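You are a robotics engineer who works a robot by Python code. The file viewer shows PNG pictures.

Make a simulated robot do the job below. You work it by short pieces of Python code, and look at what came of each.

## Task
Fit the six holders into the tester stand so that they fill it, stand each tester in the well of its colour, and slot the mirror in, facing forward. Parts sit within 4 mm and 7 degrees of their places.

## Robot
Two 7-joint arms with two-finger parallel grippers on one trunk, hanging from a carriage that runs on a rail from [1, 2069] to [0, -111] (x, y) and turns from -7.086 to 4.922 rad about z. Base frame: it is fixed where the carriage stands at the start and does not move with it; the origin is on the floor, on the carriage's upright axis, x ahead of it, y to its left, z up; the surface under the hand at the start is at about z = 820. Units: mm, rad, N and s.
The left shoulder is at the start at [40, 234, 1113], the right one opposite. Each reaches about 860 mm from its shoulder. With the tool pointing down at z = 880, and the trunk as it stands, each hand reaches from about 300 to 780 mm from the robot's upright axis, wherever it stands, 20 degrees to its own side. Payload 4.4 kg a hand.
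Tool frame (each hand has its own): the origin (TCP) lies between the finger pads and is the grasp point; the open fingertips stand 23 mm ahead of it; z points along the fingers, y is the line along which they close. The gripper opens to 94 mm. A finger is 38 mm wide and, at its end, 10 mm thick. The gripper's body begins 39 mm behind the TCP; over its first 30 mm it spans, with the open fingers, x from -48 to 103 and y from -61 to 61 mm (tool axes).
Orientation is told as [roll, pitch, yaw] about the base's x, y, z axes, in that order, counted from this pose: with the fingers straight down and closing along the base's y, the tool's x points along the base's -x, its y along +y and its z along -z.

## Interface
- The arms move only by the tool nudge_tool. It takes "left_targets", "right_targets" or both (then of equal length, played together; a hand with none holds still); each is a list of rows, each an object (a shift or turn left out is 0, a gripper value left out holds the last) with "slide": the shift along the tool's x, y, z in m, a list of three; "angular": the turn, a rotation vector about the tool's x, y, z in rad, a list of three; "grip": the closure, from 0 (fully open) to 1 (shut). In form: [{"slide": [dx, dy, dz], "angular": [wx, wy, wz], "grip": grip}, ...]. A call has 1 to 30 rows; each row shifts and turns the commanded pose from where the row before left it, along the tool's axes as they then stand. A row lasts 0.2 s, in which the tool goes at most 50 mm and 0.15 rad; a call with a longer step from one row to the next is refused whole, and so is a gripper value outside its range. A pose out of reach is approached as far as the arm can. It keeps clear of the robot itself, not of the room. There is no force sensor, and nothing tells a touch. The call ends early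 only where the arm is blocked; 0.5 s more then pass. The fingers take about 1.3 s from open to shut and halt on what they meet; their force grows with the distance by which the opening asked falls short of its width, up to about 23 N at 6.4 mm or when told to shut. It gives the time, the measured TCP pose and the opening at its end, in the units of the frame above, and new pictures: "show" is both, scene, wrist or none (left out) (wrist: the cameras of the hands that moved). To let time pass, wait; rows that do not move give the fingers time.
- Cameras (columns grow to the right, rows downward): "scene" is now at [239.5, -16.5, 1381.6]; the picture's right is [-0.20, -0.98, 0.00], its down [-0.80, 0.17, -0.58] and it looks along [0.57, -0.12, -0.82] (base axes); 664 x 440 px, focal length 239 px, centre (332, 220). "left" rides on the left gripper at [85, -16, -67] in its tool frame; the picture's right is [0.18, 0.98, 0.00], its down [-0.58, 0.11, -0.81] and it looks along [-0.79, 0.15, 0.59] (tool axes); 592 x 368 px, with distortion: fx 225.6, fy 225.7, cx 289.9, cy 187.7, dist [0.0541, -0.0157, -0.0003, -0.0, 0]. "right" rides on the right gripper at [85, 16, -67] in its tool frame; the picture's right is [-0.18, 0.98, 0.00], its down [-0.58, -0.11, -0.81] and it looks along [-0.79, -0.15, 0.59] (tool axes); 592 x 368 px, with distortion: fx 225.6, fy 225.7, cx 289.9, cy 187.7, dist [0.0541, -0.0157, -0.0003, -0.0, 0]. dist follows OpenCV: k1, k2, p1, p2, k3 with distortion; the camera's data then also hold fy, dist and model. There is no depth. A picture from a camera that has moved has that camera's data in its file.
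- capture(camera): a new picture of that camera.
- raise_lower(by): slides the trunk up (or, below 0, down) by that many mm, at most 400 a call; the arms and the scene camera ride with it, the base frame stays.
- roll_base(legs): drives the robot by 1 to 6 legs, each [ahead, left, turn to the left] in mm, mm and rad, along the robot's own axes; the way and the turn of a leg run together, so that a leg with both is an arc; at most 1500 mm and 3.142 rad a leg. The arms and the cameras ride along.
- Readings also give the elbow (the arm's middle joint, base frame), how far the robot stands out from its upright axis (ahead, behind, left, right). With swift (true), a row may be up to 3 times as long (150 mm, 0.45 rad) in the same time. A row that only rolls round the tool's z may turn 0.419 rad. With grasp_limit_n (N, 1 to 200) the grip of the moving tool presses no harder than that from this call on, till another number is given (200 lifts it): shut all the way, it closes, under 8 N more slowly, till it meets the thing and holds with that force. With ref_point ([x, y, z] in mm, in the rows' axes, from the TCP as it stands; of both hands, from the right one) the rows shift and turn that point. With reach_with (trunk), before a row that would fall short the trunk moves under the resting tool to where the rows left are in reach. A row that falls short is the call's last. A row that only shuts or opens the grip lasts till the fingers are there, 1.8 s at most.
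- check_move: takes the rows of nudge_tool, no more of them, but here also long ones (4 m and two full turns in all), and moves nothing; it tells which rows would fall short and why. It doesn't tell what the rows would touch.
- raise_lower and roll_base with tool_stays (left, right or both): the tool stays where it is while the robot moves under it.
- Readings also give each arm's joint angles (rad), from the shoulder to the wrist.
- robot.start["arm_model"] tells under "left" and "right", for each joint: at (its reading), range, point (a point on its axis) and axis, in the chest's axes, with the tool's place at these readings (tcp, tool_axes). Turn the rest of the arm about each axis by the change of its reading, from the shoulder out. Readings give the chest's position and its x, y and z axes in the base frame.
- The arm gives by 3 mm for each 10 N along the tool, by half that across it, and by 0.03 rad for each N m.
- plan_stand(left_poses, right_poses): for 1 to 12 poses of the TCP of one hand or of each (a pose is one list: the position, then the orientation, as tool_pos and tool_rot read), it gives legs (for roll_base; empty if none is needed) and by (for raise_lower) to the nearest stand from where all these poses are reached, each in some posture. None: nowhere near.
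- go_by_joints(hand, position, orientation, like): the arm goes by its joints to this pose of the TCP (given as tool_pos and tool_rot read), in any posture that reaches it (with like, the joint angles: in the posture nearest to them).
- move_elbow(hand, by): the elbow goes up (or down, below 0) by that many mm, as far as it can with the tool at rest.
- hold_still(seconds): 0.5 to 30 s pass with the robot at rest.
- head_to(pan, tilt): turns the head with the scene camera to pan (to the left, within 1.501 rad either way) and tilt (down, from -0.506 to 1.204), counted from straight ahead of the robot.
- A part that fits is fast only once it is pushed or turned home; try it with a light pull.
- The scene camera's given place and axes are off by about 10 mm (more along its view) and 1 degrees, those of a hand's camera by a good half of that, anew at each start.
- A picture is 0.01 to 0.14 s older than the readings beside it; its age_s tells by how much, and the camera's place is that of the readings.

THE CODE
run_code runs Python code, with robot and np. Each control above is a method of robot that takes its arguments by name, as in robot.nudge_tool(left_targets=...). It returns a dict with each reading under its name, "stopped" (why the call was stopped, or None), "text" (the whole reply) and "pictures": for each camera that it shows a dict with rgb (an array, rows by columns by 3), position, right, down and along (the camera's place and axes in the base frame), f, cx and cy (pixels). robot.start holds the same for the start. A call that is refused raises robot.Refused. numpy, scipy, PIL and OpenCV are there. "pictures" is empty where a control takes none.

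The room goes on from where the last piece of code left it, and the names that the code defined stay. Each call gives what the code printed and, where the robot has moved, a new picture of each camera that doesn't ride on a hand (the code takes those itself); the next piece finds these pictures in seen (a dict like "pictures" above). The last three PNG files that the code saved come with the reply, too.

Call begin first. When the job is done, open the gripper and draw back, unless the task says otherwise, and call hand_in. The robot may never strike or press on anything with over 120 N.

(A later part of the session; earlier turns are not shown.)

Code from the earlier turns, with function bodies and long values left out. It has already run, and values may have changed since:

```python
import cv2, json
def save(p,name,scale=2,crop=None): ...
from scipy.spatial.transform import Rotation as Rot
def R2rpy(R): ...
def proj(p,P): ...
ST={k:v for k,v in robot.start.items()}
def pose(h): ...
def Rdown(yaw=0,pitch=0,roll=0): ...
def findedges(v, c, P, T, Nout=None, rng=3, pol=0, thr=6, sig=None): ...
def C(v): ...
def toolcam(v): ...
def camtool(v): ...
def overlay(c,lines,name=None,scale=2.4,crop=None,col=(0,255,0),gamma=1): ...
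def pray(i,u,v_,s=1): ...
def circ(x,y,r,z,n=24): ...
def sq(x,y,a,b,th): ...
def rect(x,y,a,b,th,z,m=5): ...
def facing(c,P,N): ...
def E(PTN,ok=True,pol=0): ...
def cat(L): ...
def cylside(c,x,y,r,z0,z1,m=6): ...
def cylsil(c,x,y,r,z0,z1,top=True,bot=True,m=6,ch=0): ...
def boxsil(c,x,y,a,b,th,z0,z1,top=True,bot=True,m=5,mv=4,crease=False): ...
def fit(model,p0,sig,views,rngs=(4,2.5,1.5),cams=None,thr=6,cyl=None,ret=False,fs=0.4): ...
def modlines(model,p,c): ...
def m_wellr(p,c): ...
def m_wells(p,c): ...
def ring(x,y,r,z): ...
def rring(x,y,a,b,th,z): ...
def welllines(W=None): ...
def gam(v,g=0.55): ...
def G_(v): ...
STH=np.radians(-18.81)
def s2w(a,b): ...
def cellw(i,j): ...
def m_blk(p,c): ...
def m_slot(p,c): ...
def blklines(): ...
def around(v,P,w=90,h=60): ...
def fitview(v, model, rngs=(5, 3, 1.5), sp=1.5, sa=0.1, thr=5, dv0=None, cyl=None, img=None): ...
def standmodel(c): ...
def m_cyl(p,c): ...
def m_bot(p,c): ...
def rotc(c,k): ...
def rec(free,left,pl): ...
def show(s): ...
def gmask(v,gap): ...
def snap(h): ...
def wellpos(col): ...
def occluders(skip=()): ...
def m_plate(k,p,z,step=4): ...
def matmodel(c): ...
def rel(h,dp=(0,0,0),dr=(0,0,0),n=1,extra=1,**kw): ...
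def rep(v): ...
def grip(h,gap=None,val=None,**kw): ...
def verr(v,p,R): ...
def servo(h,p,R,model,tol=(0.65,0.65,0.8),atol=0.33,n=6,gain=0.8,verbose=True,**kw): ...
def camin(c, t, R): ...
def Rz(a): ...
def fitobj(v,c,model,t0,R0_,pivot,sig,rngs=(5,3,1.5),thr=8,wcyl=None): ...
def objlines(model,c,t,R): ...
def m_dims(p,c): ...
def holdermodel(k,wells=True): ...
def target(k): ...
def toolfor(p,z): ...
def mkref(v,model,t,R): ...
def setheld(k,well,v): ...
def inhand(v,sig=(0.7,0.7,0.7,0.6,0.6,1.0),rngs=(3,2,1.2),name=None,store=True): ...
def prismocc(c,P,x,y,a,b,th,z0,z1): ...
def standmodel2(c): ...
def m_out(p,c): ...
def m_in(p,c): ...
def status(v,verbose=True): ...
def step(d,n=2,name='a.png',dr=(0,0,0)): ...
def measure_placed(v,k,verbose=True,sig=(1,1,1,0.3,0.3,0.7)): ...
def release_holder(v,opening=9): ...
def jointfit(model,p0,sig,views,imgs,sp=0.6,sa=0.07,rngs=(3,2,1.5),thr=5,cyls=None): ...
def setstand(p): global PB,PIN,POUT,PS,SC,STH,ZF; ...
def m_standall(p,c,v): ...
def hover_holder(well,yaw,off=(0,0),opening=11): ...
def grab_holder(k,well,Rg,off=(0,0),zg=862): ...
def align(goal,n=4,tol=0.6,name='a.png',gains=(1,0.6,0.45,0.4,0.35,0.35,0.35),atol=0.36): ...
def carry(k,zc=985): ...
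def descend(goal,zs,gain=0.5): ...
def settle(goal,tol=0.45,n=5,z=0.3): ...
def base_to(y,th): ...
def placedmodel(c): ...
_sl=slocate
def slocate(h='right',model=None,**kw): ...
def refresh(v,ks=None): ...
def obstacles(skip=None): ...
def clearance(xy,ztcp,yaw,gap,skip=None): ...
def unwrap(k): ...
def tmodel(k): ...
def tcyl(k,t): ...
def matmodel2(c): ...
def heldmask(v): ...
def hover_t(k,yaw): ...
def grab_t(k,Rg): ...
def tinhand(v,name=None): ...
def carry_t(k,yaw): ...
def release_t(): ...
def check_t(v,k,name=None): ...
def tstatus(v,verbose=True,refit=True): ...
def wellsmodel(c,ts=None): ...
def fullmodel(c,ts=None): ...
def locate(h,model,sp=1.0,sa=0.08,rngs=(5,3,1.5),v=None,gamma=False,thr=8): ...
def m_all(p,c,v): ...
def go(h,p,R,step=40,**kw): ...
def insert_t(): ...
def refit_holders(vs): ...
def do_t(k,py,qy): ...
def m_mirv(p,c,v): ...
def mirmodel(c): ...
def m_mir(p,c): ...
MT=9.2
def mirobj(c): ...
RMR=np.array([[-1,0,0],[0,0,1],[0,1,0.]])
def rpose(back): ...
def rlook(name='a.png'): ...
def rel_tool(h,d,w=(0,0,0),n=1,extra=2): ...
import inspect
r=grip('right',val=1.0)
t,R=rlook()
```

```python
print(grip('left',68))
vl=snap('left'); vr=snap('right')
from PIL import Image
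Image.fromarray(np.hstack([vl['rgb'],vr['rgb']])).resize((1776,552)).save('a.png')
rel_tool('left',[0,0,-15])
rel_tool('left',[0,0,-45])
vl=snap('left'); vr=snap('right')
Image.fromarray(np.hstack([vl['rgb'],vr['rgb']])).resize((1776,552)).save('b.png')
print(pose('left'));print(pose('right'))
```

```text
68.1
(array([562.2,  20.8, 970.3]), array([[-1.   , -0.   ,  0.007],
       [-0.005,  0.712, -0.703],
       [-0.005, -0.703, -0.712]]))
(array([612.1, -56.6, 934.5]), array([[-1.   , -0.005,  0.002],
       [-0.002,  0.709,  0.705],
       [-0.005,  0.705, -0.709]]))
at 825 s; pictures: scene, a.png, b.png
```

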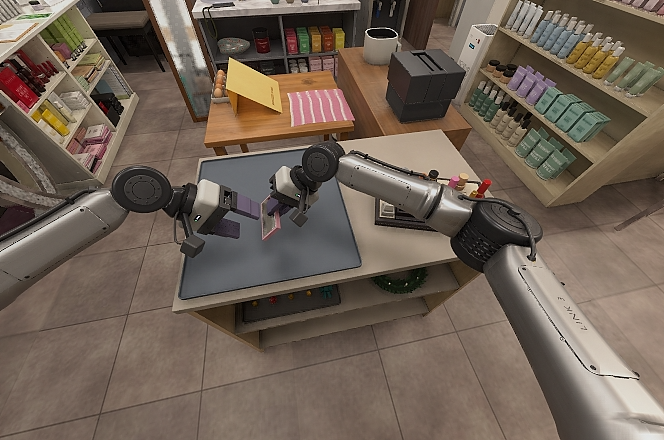

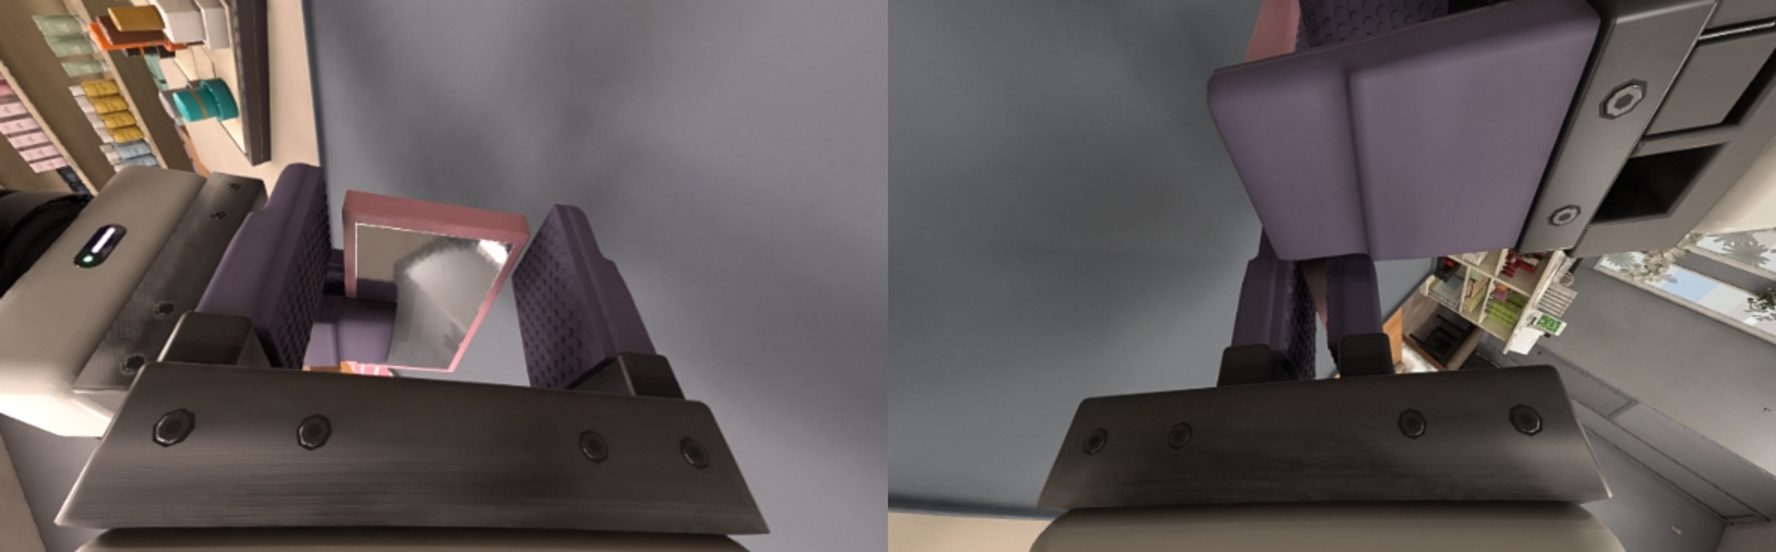

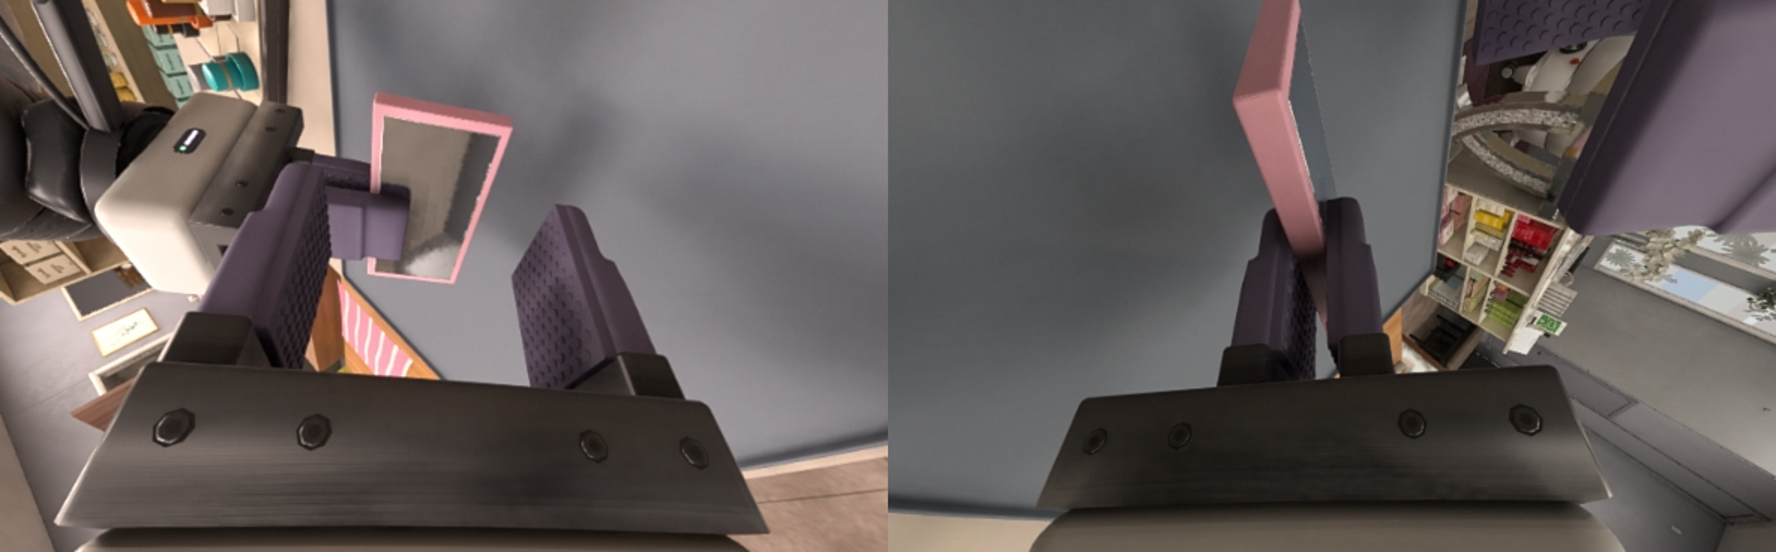

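```python
import inspect
def mir_in_hand(v,t0,R0,name='a.png',sig=(1.5,1,1.5,1,1,1)):
    t,R,info=fitobj(v,toolcam(v),mirobj,t0,R0,np.zeros(3),sig)
    print('mirror in tool',np.round(t,2),'rot',np.round(np.degrees(Rot.from_matrix(R@RMR).as_rotvec()),2),info)
    if name: overlay(toolcam(v),objlines(mirobj,toolcam(v),t,R),name,scale=4,crop=(170,0,370,260))
    return t,R
tm,Rm=mir_in_hand(vr,np.array([6.0,3.9,32.9]),RMR.T)
# left camera
pr,Rr=camtool(vr)
tw=pr+Rr@tm; Rw=Rr@Rm
t2,R2,info=fitobj(vl,C(vl),mirobj,tw,Rw,np.zeros(3),(2,2,2,2,2,2))
print(np.round(Rr.T@(t2-pr),2),np.round(np.degrees(Rot.from_matrix(Rr.T@R2@RMR).as_rotvec()),2),info)
overlay(C(vl),objlines(mirobj,C(vl),t2,R2),'b.png',scale=6,crop=(200,40,380,210))
```

```text
mirror in tool [ 7.11  4.31 33.34] rot [ 1.01 -0.89  0.22] {'n': 14, 'med': 0.05, 'inl': 0.93, 'd': array([-1.11,  0.44,  0.41, -1.01,  0.22, -0.89]), 'sd': array([0.36, 0.98, 0.35, 0.18, 0.44, 0.62])}
[ 7.17  6.25 32.81] [ 0.1   0.22 -0.11] {'n': 92, 'med': 0.1, 'inl': 0.98, 'd': array([-0.06, -0.56,  1.93,  0.91, -0.33,  1.11]), 'sd': array([0.16, 0.07, 0.23, 0.31, 0.13, 0.1 ])}
at 825 s; pictures: a.png, b.png
```

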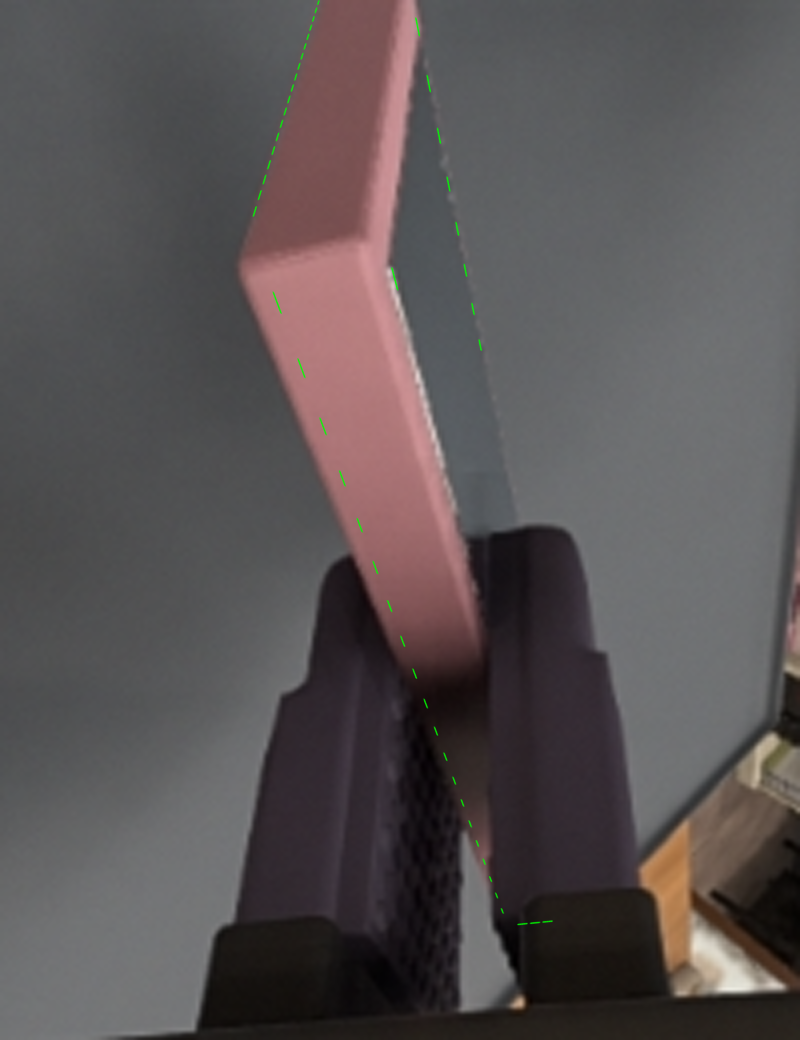

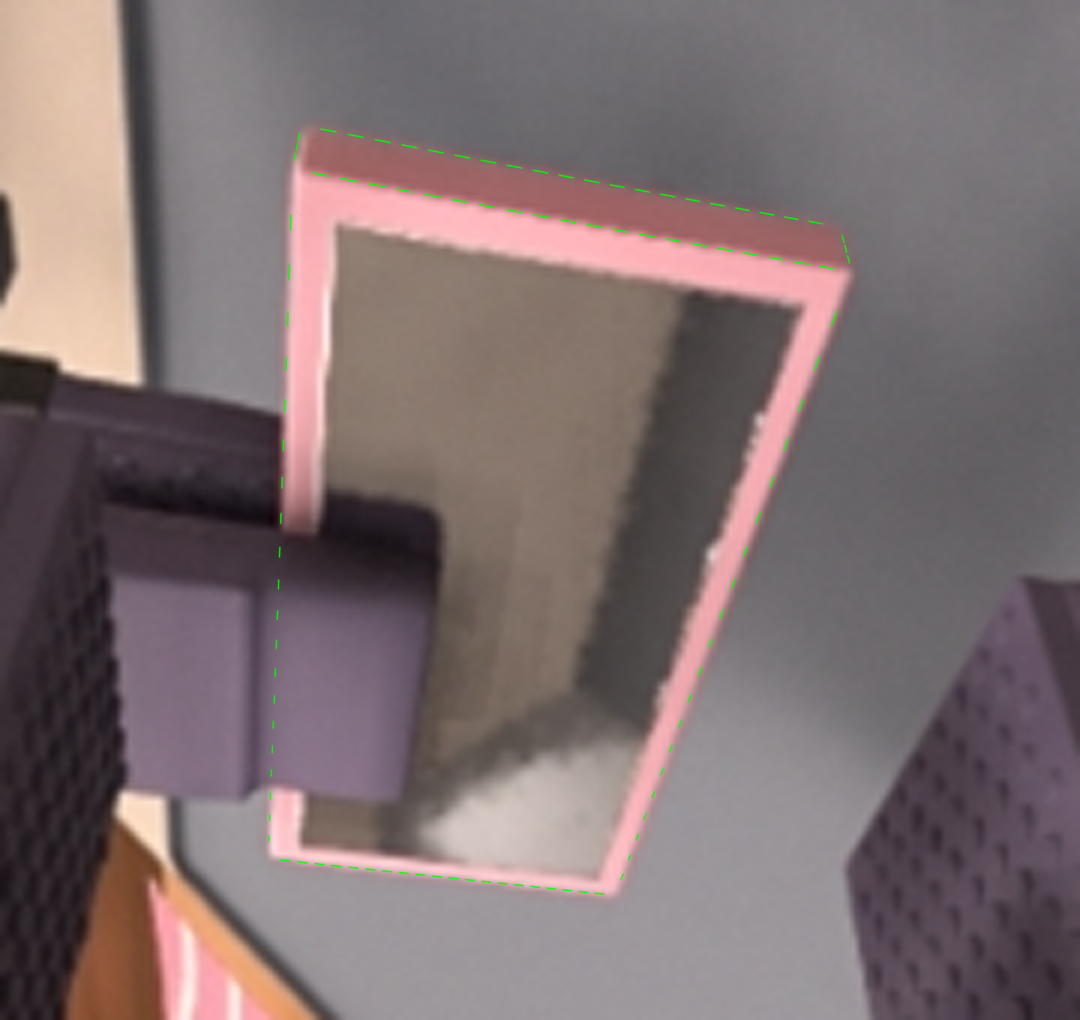

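```python
c=toolcam(vr)
m=mirobj(camin(c,tm,Rm))
print(type(m),len(m))
for e in m[:3]: print(type(e), [getattr(x,'shape',x) for x in e] if isinstance(e,(tuple,list)) else getattr(e,'shape',e))
mm=cat(m); print([getattr(x,'shape',x) for x in mm])
print(np.round(mm[0][:12],1)); print(np.round(mm[1][:12],1))
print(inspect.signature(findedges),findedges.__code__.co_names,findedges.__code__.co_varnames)
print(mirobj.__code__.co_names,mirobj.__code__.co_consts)
print(c['position'])
M=vr['rgb'].copy(); M[vr['mask']>0]//=3; save(M,'a.png',2)
```

```text
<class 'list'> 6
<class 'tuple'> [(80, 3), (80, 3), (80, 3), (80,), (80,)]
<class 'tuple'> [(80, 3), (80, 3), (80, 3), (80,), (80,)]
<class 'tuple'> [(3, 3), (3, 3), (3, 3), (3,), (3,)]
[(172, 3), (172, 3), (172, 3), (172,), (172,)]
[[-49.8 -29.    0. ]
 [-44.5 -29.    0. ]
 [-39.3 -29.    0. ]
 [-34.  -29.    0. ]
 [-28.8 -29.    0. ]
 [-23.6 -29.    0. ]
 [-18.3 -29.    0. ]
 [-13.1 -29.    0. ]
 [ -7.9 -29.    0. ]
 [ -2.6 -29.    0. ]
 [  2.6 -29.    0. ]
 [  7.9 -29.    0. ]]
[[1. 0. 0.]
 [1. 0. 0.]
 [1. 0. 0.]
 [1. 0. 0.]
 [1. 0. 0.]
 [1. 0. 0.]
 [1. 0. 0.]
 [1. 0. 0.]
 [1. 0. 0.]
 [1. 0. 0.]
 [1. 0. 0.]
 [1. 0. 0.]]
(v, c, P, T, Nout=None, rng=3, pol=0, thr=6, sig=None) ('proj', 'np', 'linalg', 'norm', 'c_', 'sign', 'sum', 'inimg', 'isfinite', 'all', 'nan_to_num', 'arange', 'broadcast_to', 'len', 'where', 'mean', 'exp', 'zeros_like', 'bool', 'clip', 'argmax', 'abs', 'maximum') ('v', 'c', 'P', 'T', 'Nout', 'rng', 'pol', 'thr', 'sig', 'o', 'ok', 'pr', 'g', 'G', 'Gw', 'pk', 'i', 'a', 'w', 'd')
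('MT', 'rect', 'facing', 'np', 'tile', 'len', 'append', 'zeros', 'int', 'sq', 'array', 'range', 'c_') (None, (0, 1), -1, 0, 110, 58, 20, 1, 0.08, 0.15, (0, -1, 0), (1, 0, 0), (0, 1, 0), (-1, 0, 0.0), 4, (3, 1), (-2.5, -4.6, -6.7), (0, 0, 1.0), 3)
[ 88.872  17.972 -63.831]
at 825 s; pictures: a.png
```

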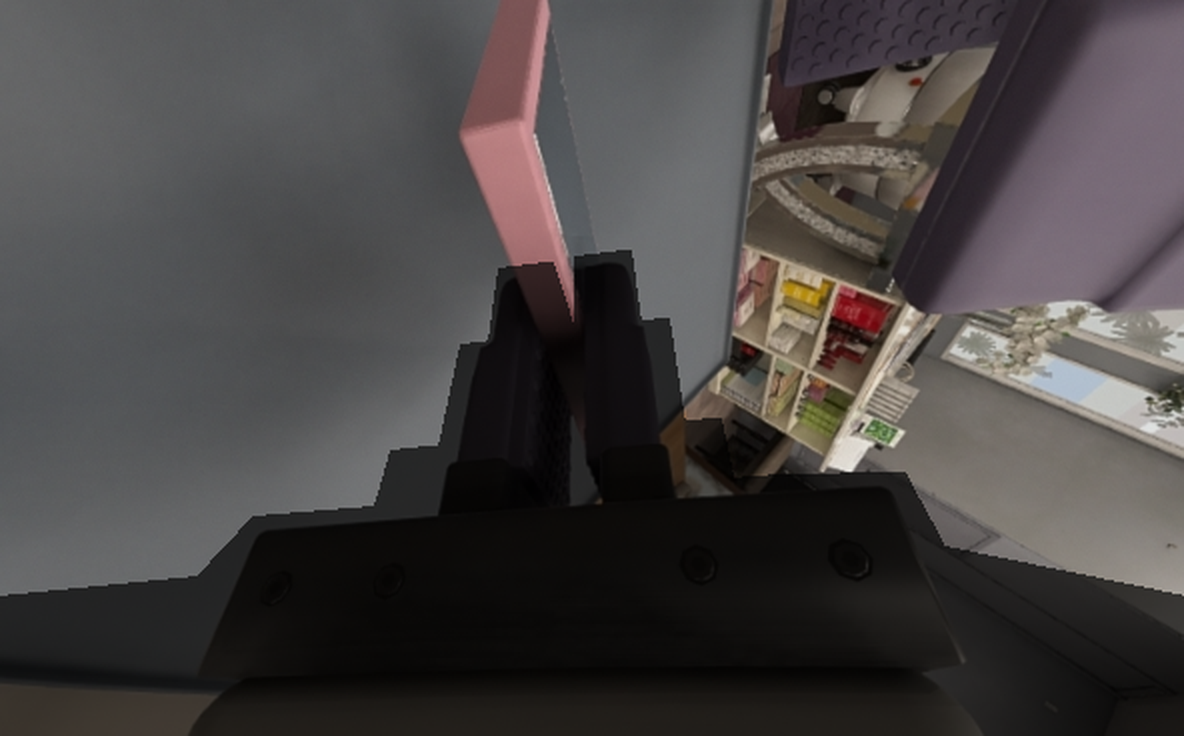

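```python
from scipy.ndimage import map_coordinates, gaussian_filter
from scipy.optimize import least_squares
def medges(cp,T_,rb=0.8):
    # returns list of (points, tangent, kind); cp = camera position in mirror frame
    out=[]
    def sil(A,B,n,side):
        P=np.linspace(A,B,n); d=np.subtract(B,A); d=d/np.linalg.norm(d)
        N=np.cross(P-cp,d); N/=np.linalg.norm(N,axis=1)[:,None]; N*=np.sign(N@np.array(side))[:,None]
        return P+rb*N,np.tile(d,(n,1))
    def sh(A,B,n):
        P=np.linspace(A,B,n); d=np.subtract(B,A); d=d/np.linalg.norm(d); return P,np.tile(d,(n,1))
    out.append(sil((-55+rb,-26,-T_+rb),(-55+rb,15,-T_+rb),25,(0,0,-1))+('red',))
    out.append(sil((-52,-29+rb,-T_+rb),(-5,-29+rb,-T_+rb),25,(0,0,-1))+('red',))
    out.append(sil((30,-29+rb,-T_+rb),(45,-29+rb,-T_+rb),4,(0,0,-1))+('red',))
    out.append(sh((-55+.3*rb,-29+.3*rb,-T_+2),(-55+.3*rb,-29+.3*rb,-2),8)+('lum',))
    out.append(sh((-55+.3*rb,-26,-.3*rb),(-55+.3*rb,15,-.3*rb),12)+('lum',))
    out.append(sil((-42,29-rb,-rb),(10,29-rb,-rb),16,(0,0,1))+('ridge',))
    return out
def mfit_hand(v,t0,R0,prior_rot=(0.1,0.22,-0.11),name='a.png'):
    c=toolcam(v); I=v['rgb'].astype(float)
    chans={'red':gaussian_filter(I[...,0],0.5),'lum':gaussian_filter(I.mean(2),0.5),'ridge':gaussian_filter(I[...,0]-I[...,2],0.6)}
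    x=np.r_[t0,np.degrees(Rot.from_matrix(R0@RMR).as_rotvec()),MT]
    def tr(x): return x[:3],Rot.from_rotvec(np.radians(x[3:6])).as_matrix()@RMR.T
    def pts(x):
        t,R=tr(x); cp=R.T@(np.array(c['position'])-t)
        return [(P@R.T+t,T@R.T,k) for P,T,k in medges(cp,x[6])]
    for rng in (4,2.5,1.5):
        obs=[]
        for P,T,k in pts(x):
            u=proj(c,P); u2=proj(c,P+0.2*T); d=u2-u; d/=np.linalg.norm(d,axis=1)[:,None]; n=np.c_[-d[:,1],d[:,0]]
            s=np.arange(-rng-0.5,rng+0.51,0.1)
            prof=np.mean([map_coordinates(chans[k],[(u[:,1,None]+n[:,1,None]*s+d[:,1,None]*q),(u[:,0,None]+n[:,0,None]*s+d[:,0,None]*q)],order=3,mode='nearest') for q in (-1.5,-0.5,0.5,1.5)],axis=0)
            g=np.abs(prof[:,10:]-prof[:,:-10]) if k!='ridge' else prof[:,5:-5]-prof.min(1)[:,None]
            ss=s[5:-5]; i=g.argmax(1); ok=(i>0)&(i<len(ss)-1)&(u[:,1]>2)&(g.max(1)>2.5)
            obs.append((u+n*ss[i][:,None],n,ok,{'red':0.2,'lum':0.5,'ridge':0.5}[k]))
        def res(x,parts=False):
            r=[(np.sum((proj(c,P)-o)*n,1)/sg)[ok] for (P,T,k),(o,n,ok,sg) in zip(pts(x),obs)]
            if parts: return r
            return np.concatenate([np.concatenate(r)*0.5,(x[:3]-t0)/1.5,(x[3:6]-prior_rot)/0.35,[(x[6]-MT)/0.4]])
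        s_=least_squares(res,x,loss='soft_l1'); x=s_.x
    print('x',np.round(x,2),'sd',np.round(np.sqrt(np.diag(np.linalg.inv(s_.jac.T@s_.jac))),2),[(len(r),round(float(np.median(r)),2) if len(r) else None) for r in res(x,True)])
    if name: overlay(c,[P for P,T,k in pts(x)],name,scale=5,crop=(200,0,330,230))
    return tr(x)+(x[6],)
tm,Rm,T_=mfit_hand(vr,np.array([6.6,4.0,32.9]),RMR.T)
```

```text
x [ 7.15  4.84 30.75 -0.3   0.2  -0.11  9.74] sd [0.72 0.37 1.92 0.24 0.27 0.15 0.29] [(25, -0.03), (22, -0.13), (4, -0.71), (8, 1.23), (12, 0.17), (10, 0.68)]
at 825 s; pictures: a.png
```

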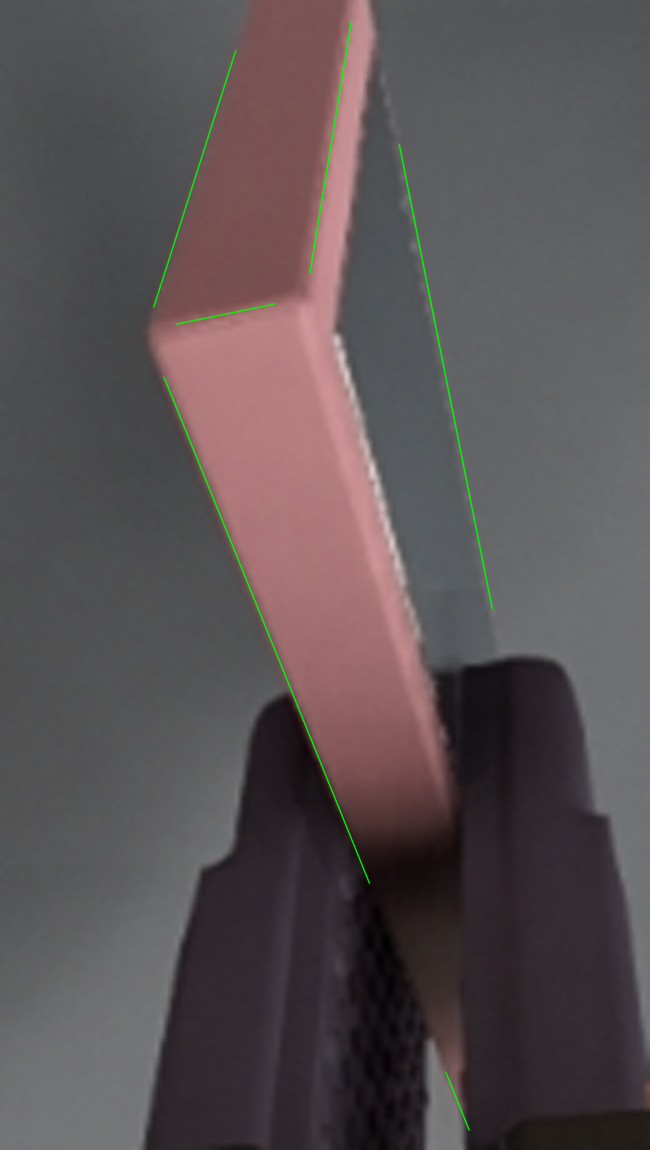

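```python
MT=10.0
tm=np.array([6.25,4.4,32.9]); Rm=Rot.from_rotvec(np.radians([-0.3,0.2,-0.1])).as_matrix()@RMR.T
MH=(tm,Rm)
go('left',[540,110,1040],Rdown(0,0,-30))
go('left',[500,200,1060],Rdown(0,0,0))
go('right',[600,-120,1030],Rdown(0,0,0),step=25)
print(pose('left'));print(pose('right'))
vr=snap('right'); print(vr['gap'])
mfit_hand(vr,tm,Rm)
print(ST)
```

```text
left at [ 538.1  111.3 1035. ] err [-1.9  1.3 -5. ] [-0.25  0.23 -0.11] gap 68.1
left at [ 502.   200.9 1063.7] err [2.  0.9 3.7] [ 0.06 -0.   -0.06] gap 68.1
right at [ 600.1 -120.9 1028.9] err [ 0.1 -0.9 -1.1] [-0.23 -0.    0.11] gap 9.5
(array([ 502. ,  200.7, 1063.5]), array([[-1.   ,  0.001,  0.   ],
       [ 0.001,  1.   ,  0.001],
       [-0.   ,  0.001, -1.   ]]))
(array([ 599.9, -121. , 1028.5]), array([[-1.   , -0.002,  0.   ],
       [-0.002,  1.   , -0.002],
       [-0.   , -0.002, -1.   ]]))
9.5
x [ 7.18  4.99 31.21 -0.22  0.44 -0.2  10.04] sd [0.61 0.34 1.64 0.26 0.3  0.16 0.25] [(25, -0.02), (25, -0.04), (3, 3.6), (8, -0.09), (12, 0.62), (8, 1.02)]
{'stopped': None, 'text': 't: 831.2\nleft_tool_pos: [502.0, 200.7, 1063.5]\nleft_tool_rot: [0.001, 0.0, -0.001]\nleft_finger_gap: 68.1\nleft_joint angles: [1.827, 0.92, -1.609, 1.82, 1.763, -1.693, 0.892]\nleft_elbow: [273.6, 432.8, 1179.2]\nright_tool_pos: [599.9, -121.0, 1028.5]\nright_tool_rot: [-0.002, 0.0, 0.002]\nright_finger_gap: 9.5\nright_joint angles: [1.702, 0.281, -1.569, 1.307, 1.682, -1.639, 1.045]\nright_elbow: [411.9, -389.4, 1165.3]\ntrunk travel left (down, up): [-255.0, 515.0]\nrobot x, y, heading: [1.7, -90.0, 0.021]\nstands out: [652.0, 94.0, 585.0, 377.0]\nchest position: [0.1, -85.1, 1117.6]\nchest axes: [[0.9999, 0.0167, -0.0001], [-0.0167, 0.9999, 0.0], [0.0001, 0.0, 1.0]]\nhead pan, tilt: [-0.204, 0.955]', 't': 831.2, 'left_tool_pos':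 [502.0, 200.7, 1063.5], 'left_tool_rot': [0.001, 0.0, -0.001], 'left_finger_gap': 68.1, 'left_joint angles': [1.827, 0.92, -1.609, 1.82, 1.763, -1.693, 0.892], 'left_elbow': [273.6, 432.8, 1179.2], 'right_tool_pos': [599.9, -121.0, 1028.5], 'right_tool_rot': [-0.002, 0.0, 0.002], 'right_finger_gap': 9.5, 'right_joint angles': [1.702, 0.281, -1.569, 1.307, 1.682, -1.639, 1.045], 'right_elbow': [411.9, -389.4, 1165.3], 'trunk travel left (down, up)': [-255.0, 515.0], 'robot x, y, heading': [1.7, -90.0, 0.021], 'stands out': [652.0, 94.0, 585.0, 377.0], 'chest position': [0.1, -85.1, 1117.6], 'chest axes': [[0.9999, 0.0167, -0.0001], [-0.0167, 0.9999, 0.0], [0.0001, 0.0, 1.0]], 'head pan, tilt': [-0.204, 0.955], 'pictures': {'scene': {'position': array([ 239.5,  -16.5, 1381.6]), 'right': array([-0.203, -0.979,  0.   ]), 'down': array([-0.799,  0.166, -0.578]), 'along': array([ 0.566, -0.117, -0.816]), 'f': 239.4, 'cx': 332.0, 'cy': 220.0, 'age_s': 0.03, 'rgb': array([[[138, 127, 116],
        [173, 162, 151],
        [192, 181, 169],
        ...,
        [ 44,  38,  37],
        [ 37,  33,  31],
        [ 35,  31,  31]],

       [[107,  98,  87],
        [116, 106,  96],
        [181, 171, 160],
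        ...,
        [ 34,  30,  29],
        [ 36,  32,  32],
        [ 35,  32,  31]],

       [[180, 171, 161],
        [109, 100,  90],
        [107,  99,  88],
        ...,
        [ 33,  30,  29],
        [ 33,  30,  29],
        [ 33,  31,  29]],

       ...,

       [[105,  90,  79],
        [106,  90,  80],
        [105,  89,  80],
        ...,
        [138, 117, 102],
        [141, 120, 105],
        [143, 122, 107]],

       [[109,  92,  82],
        [108,  91,  82],
        [108,  91,  82],
        ...,
        [134, 113,  98],
        [136, 115, 101],
        [140, 120, 105]],

       [[108,  90,  81],
        [109,  92,  83],
        [110,  93,  84],
        ...,
        [131, 111,  96],
        [134, 113,  98],
        [135, 115, 100]]], shape=(440, 664, 3), dtype=uint8)}, 'right': {'position': array([ 348.9, -377. , 1222.8]), 'right': array([ 0.184,  0.983, -0.001]), 'down': array([ 0.582, -0.108,  0.806]), 'along': array([ 0.792, -0.149, -0.592]), 'f': 225.6, 'cx': 289.9, 'cy': 187.7, 'fy': 225.7, 'dist': array([ 0.054, -0.016, -0.   , -0.   ,  0.   ]), 'model': 'radial', 'age_s': 0.035, 'rgb': array([[[166, 144, 125],
        [163, 141, 124],
        [163, 141, 124],
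        ...,
        [125,  97,  69],
        [118,  91,  64],
        [110,  84,  60]],

       [[165, 144, 126],
        [165, 144, 127],
        [165, 144, 127],
        ...,
        [110,  84,  58],
        [ 98,  73,  49],
        [ 83,  58,  36]],

       [[161, 140, 123],
        [164, 143, 126],
        [165, 144, 127],
        ...,
        [ 94,  69,  46],
        [ 86,  61,  38],
        [ 95,  70,  47]],

       ...,

       [[ 97,  79,  58],
        [ 96,  78,  57],
        [ 96,  79,  58],
        ...,
        [123, 116, 111],
        [123, 116, 110],
        [124, 116, 111]],

       [[ 97,  79,  57],
        [ 97,  79,  58],
        [ 95,  77,  57],
        ...,
        [118, 111, 106],
        [126, 119, 113],
        [123, 116, 110]],

       [[ 96,  79,  56],
        [ 96,  77,  56],
        [ 96,  77,  56],
        ...,
        [107, 102,  96],
        [125, 120, 113],
        [123, 117, 110]]], shape=(368, 592, 3), dtype=uint8)}, 'left': {'position': array([ 474.8,   58.2, 1212.9]), 'right': array([-0.185,  0.983,  0.   ]), 'down': array([0.582, 0.109, 0.806]), 'along': array([ 0.792,  0.149, -0.592]), 'f': 225.6, 'cx': 289.9, 'cy': 187.7, 'fy': 225.7, 'dist': array([ 0.054, -0.016, -0.   , -0.   ,  0.   ]), 'model': 'radial', 'age_s': 0.014, 'rgb': array([[[218, 187, 166],
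        [218, 187, 164],
        [221, 189, 166],
        ...,
        [185, 155, 140],
        [184, 154, 139],
        [180, 149, 135]],

       [[217, 186, 165],
        [218, 187, 165],
        [219, 188, 165],
        ...,
        [183, 154, 138],
        [180, 151, 135],
        [176, 147, 132]],

       [[219, 187, 166],
        [220, 188, 167],
        [220, 188, 167],
        ...,
        [179, 151, 134],
        [176, 148, 132],
        [178, 150, 134]],

       ...,

       [[130,  95,  78],
        [130,  94,  76],
        [133,  96,  78],
        ...,
        [158, 137, 126],
        [158, 137, 125],
        [158, 138, 126]],

       [[130,  92,  74],
        [133,  96,  78],
        [132,  95,  78],
        ...,
        [161, 140, 128],
        [157, 136, 124],
        [158, 137, 125]],

       [[132,  93,  75],
        [133,  95,  77],
        [129,  93,  74],
        ...,
        [186, 165, 154],
        [161, 140, 128],
        [157, 135, 123]]], shape=(368, 592, 3), dtype=uint8)}}, 'arm_model': {'left': {'at': [1.69489, 0.31538, -1.18316, 1.38893, 1.6167, -2.0101, 1.10724], 'range': [[-1.15192, 2.96706], [-0.40143, 2.56563], [-2.56563, 2.56563], [0.03491, 2.51327], [-2.86234, 2.86234], [-2.00713, 2.00713], [-3.00197, 3.00197]], 'point': [[40.0, 161.4, 0.0], [40.0, 234.4, 0.0], [146.0, 269.2, 13.2], [400.7, 323.0, 56.9], [470.6, 253.2, 102.5], [560.2, 74.0, 196.6], [560.2, 74.0, 141.6]], 'axis': [[0.0, -1.0, 0.0], [-0.1238, 0.0, 0.9923], [-0.9434, -0.3101, -0.1177], [0.2309, -0.3594, -0.9041], [-0.4049, 0.8095, -0.4252], [-0.8944, -0.4473, 0.0001], [0.0001, 0.0, 1.0]], 'slides': [False, False, False, False, False, False, False], 'tcp': [560.2, 74.0, 34.6], 'tool_axes': [[-1.0, -0.0001, 0.0001], [-0.0001, 1.0, 0.0], [-0.0001, 0.0, -1.0]]}, 'right': {'at':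 [1.88146, 1.18054, -1.3563, 1.86401, 1.84935, -2.0101, 0.75817], 'range': [[-1.15192, 2.96706], [-0.40143, 2.56563], [-2.56563, 2.56563], [0.03491, 2.51327], [-2.86234, 2.86234], [-2.00713, 2.00713], [-3.00197, 3.00197]], 'point': [[40.0, -161.4, 0.0], [40.0, -234.3, 0.0], [80.7, -338.3, 13.1], [200.5, -569.1, 58.5], [286.9, -528.5, 110.6], [432.3, -390.6, 204.6], [432.3, -390.6, 149.6]], 'axis': [[0.0, -1.0, 0.0], [0.3057, 0.0, -0.9521], [0.3622, -0.9248, 0.1163], [-0.4861, -0.081, 0.8701], [0.6566, 0.6232, 0.4248], [0.688, -0.7257, 0.0009], [0.0003, -0.001, -1.0]], 'slides': [False, False, False, False, False, False, False], 'tcp': [432.3, -390.7, 42.6], 'tool_axes': [[-1.0, -0.0007, -0.0003], [-0.0007, 1.0, -0.001], [0.0003, -0.001, -1.0]]}}, "right joints allow a turn about the tool's z of": [1.92, -4.014], "left joints allow a turn about the tool's z of": [3.84, -2.094], 'cut short': 'leg 1'}
at 831 s; pictures: scene, a.png
```

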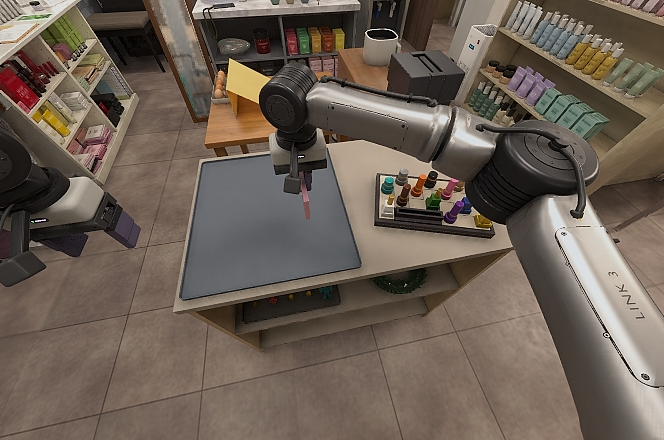

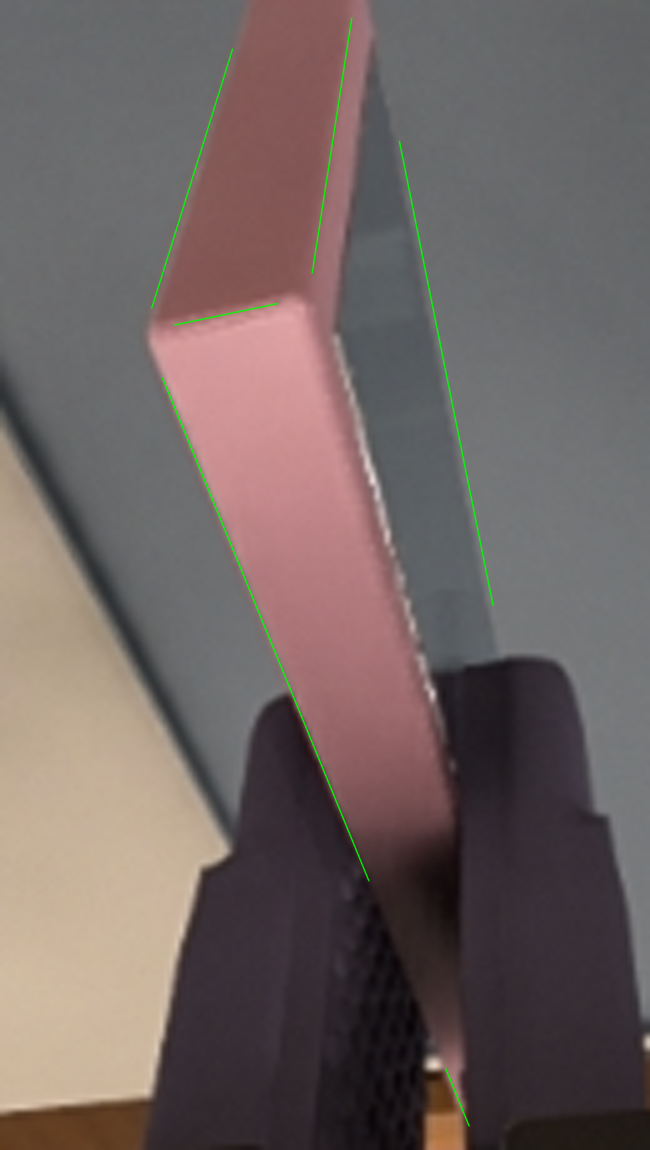

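```python
print(STH, np.degrees(STH), s2w(-63,42))
YAWM=np.degrees(STH)-90
base_to(-90,-20)
print(pose('left'));print(pose('right'))
# wanted tool pose: mirror mid-plane centre over slot centre
def mir_target(zbot):
    # mirror frame in world: z(out of glass)=stand front a ; y = down
    a=np.array([np.cos(STH),np.sin(STH),0]); yv=np.array([0,0,-1.]); xv=np.cross(yv,a)
    Rw=np.c_[xv,yv,a]
    sc=np.r_[s2w(-63,42)[:2],zbot+29]
    tw=sc+a*MT/2
    Rt=Rw@MH[1].T
    return tw-Rt@MH[0],Rt
p,R=mir_target(965); print(p,np.degrees(R2rpy(R)))
go('right',p,R,step=25)
print(ST['right_joint angles'],ST['right_elbow'])
```

```text
-0.328030813967161 -18.79478119055938 [ 578.756 -421.507]
base [0.0, -84.4, -0.353] [] R [545.5, -332.7, 1028.5] L [570.2, 1.5, 1062.4] [442.8, 297.1, 1180.6]
(array([ 570.2,    1.5, 1062.4]), array([[-0.933,  0.361,  0.002],
       [ 0.361,  0.933, -0.001],
       [-0.002,  0.   , -1.   ]]))
(array([ 545.5, -332.7, 1028.5]), array([[-0.934,  0.358,  0.002],
       [ 0.358,  0.934,  0.002],
       [-0.001,  0.002, -1.   ]]))
[ 577.503 -427.553 1026.944] [  -0.3     -0.2   -108.894]
right at [ 578.5 -430.4 1027.4] err [ 1.  -2.8  0.5] [ 0.02 -0.02  0.03] gap 9.5
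[1.709, 0.316, -1.618, 1.059, 1.689, -1.637, 2.29] [265.3, -524.0, 1165.7]
at 837 s; pictures: scene
```

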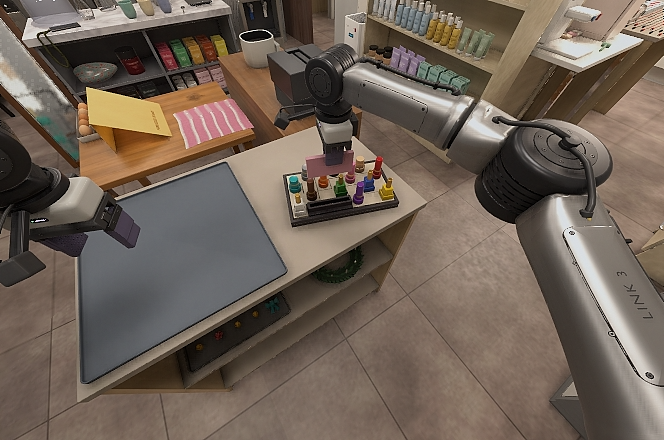

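```python
def msnap():
    v=snap('right'); c=toolcam(v)
    xs=np.linspace(-56,56,15); 
    P=np.array([[x,y,z] for x in xs for y in np.linspace(-30,30,7) for z in (1,-MT-1)])@MH[1].T+MH[0]
    u=proj(c,P); u=u[np.isfinite(u).all(1)]
    m=np.zeros(v['rgb'].shape[:2],np.uint8); cv2.fillConvexPoly(m,cv2.convexHull(np.round(u).astype(np.int32)),1)
    m=cv2.dilate(m,np.ones((5,5),np.uint8))
    v['mask']=(v['mask']>0)|(m>0)
    return v
import cv2
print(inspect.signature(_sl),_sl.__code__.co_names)
v=msnap()
out=slocate(v=v,name='a.png')
print(type(out)); print(v['vp'],np.degrees(R2rpy(v['vR'])))
save(v,'b.png',2.4)
```

```text
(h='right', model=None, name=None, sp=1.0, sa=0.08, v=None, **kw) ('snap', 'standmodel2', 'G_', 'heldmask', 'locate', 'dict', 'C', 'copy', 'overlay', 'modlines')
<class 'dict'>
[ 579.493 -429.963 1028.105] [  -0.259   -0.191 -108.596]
at 837 s; pictures: a.png, b.png
```

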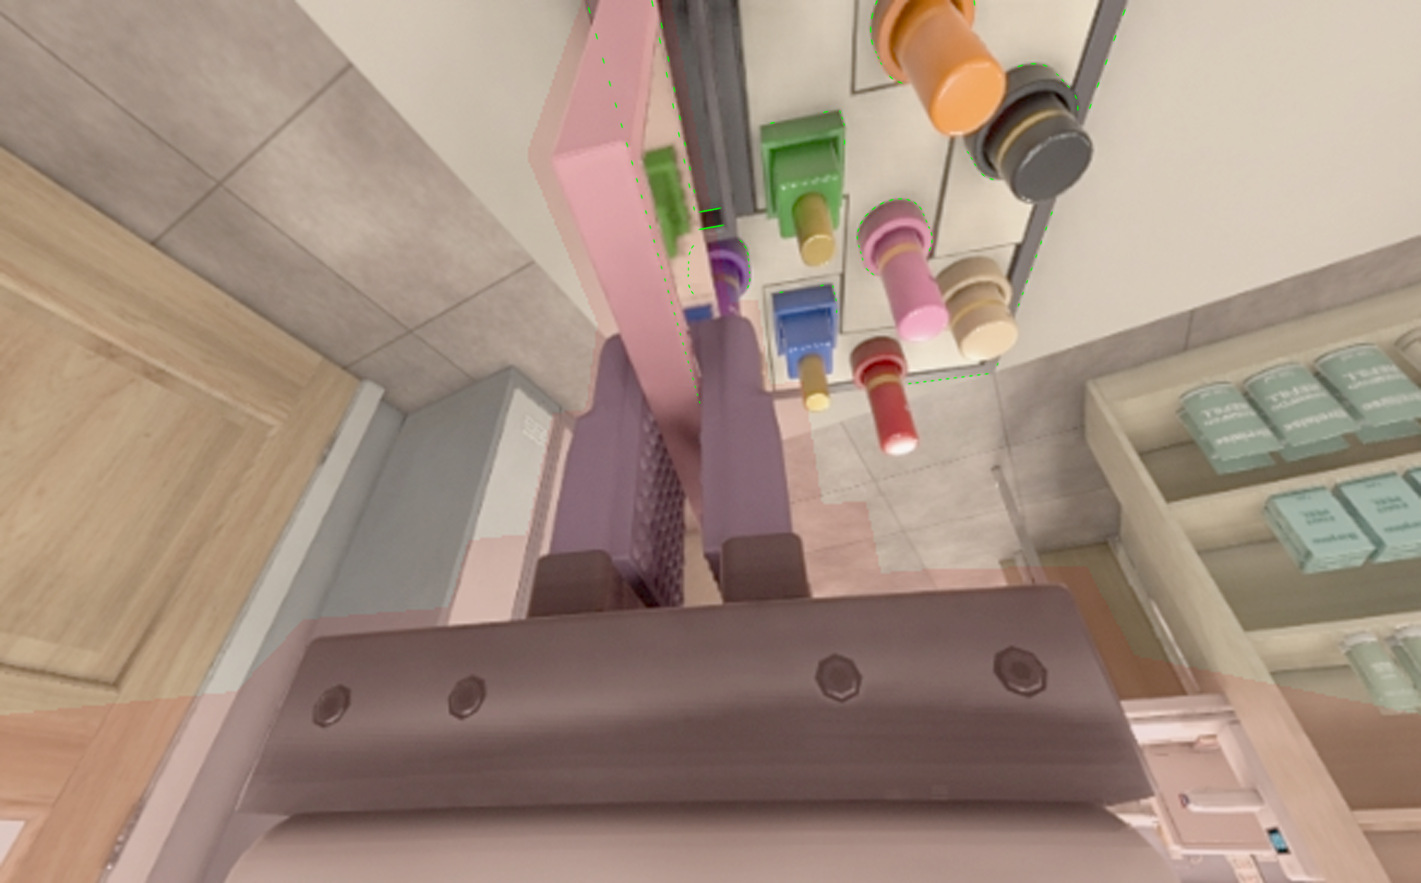

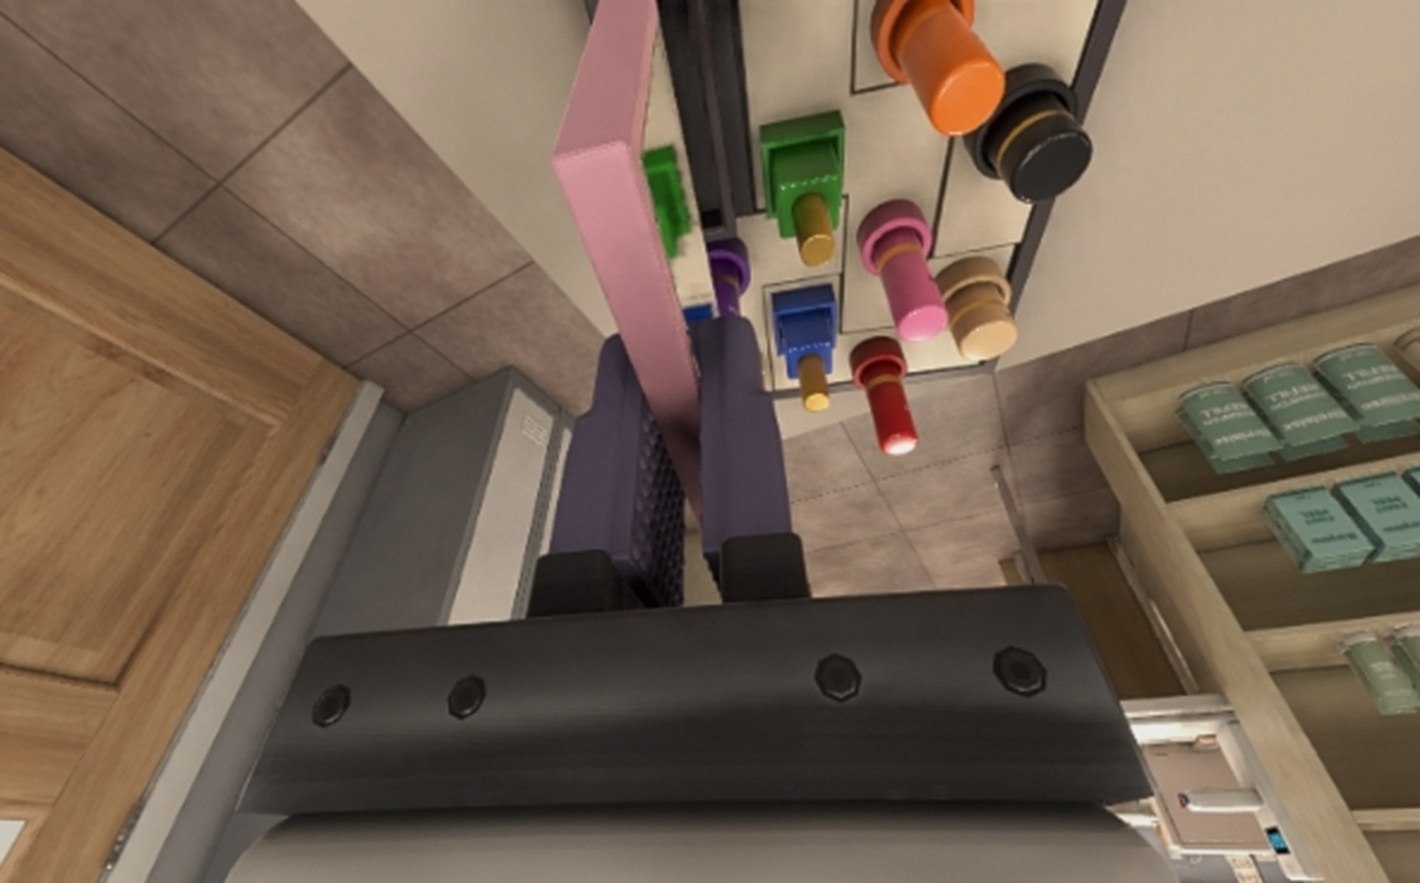

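```python
def merr(zbot,name='a.png',verbose=True):
    v=msnap(); slocate(v=v,name=name)
    t=v['vp']+v['vR']@MH[0]; R=v['vR']@MH[1]
    a=np.array([np.cos(STH),np.sin(STH),0]); b=np.array([-np.sin(STH),np.cos(STH),0]); B=np.c_[a,b,[0,0,1]]
    sc=np.r_[s2w(-63,42)[:2],0]
    bot=[B.T@(t+R@np.array([x,29,-MT/2])-sc) for x in (-55,0,55)]
    p,Rt=mir_target(zbot)
    dr=np.degrees(Rot.from_matrix(Rt@v['vR'].T).as_rotvec())
    if verbose: print('bottom near/mid/far (a,b,z)',[np.round(q,2).tolist() for q in bot],'rot to go (a,b,z)',np.round(B.T@dr,2),'kin',pose('right')[0])
    dp=B@np.array([-bot[1][0],-bot[1][1],zbot-bot[1][2]])
    return v,dp,dr,bot
grip('left',94)
go('left',[450,-200,1040],Rdown(-45,0,0))
go('left',[437,-275,975],Rdown(-45,0,0))
v,dp,dr,bot=merr(930,None)
rel('right',dp,dr*0.0,n=2,extra=2)
v,dp,dr,bot=merr(898,None)
rel('right',dp,dr*0.0,n=2,extra=2)
v,dp,dr,bot=merr(898)
vl=snap('left'); save(vl,'b.png',2.4)
```

```text
left at [ 452.1 -196.8 1038.8] err [ 2.1  3.2 -1.2] [ 0.36 -0.12  0.19] gap 93.8
left at [ 437.4 -278.2  976.8] err [ 0.4 -3.2  1.8] [-0.16  0.16  0.02] gap 93.8
bottom near/mid/far (a,b,z) [[2.36, 53.94, 966.22], [2.65, -1.06, 966.2], [2.94, -56.05, 966.19]] rot to go (a,b,z) [-0.01  0.04 -0.31] kin [ 579.  -429.8 1028.3]
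bottom near/mid/far (a,b,z) [[0.94, 54.59, 929.18], [1.23, -0.41, 929.16], [1.53, -55.41, 929.15]] rot to go (a,b,z) [-0.01  0.08 -0.3 ] kin [ 578.1 -427.6  991.4]
bottom near/mid/far (a,b,z) [[-0.67, 57.41, 897.09], [-0.39, 2.41, 897.13], [-0.12, -52.59, 897.17]] rot to go (a,b,z) [ 0.04  0.06 -0.28] kin [ 576.8 -425.3  959.7]
at 844 s; pictures: scene, a.png, b.png
```

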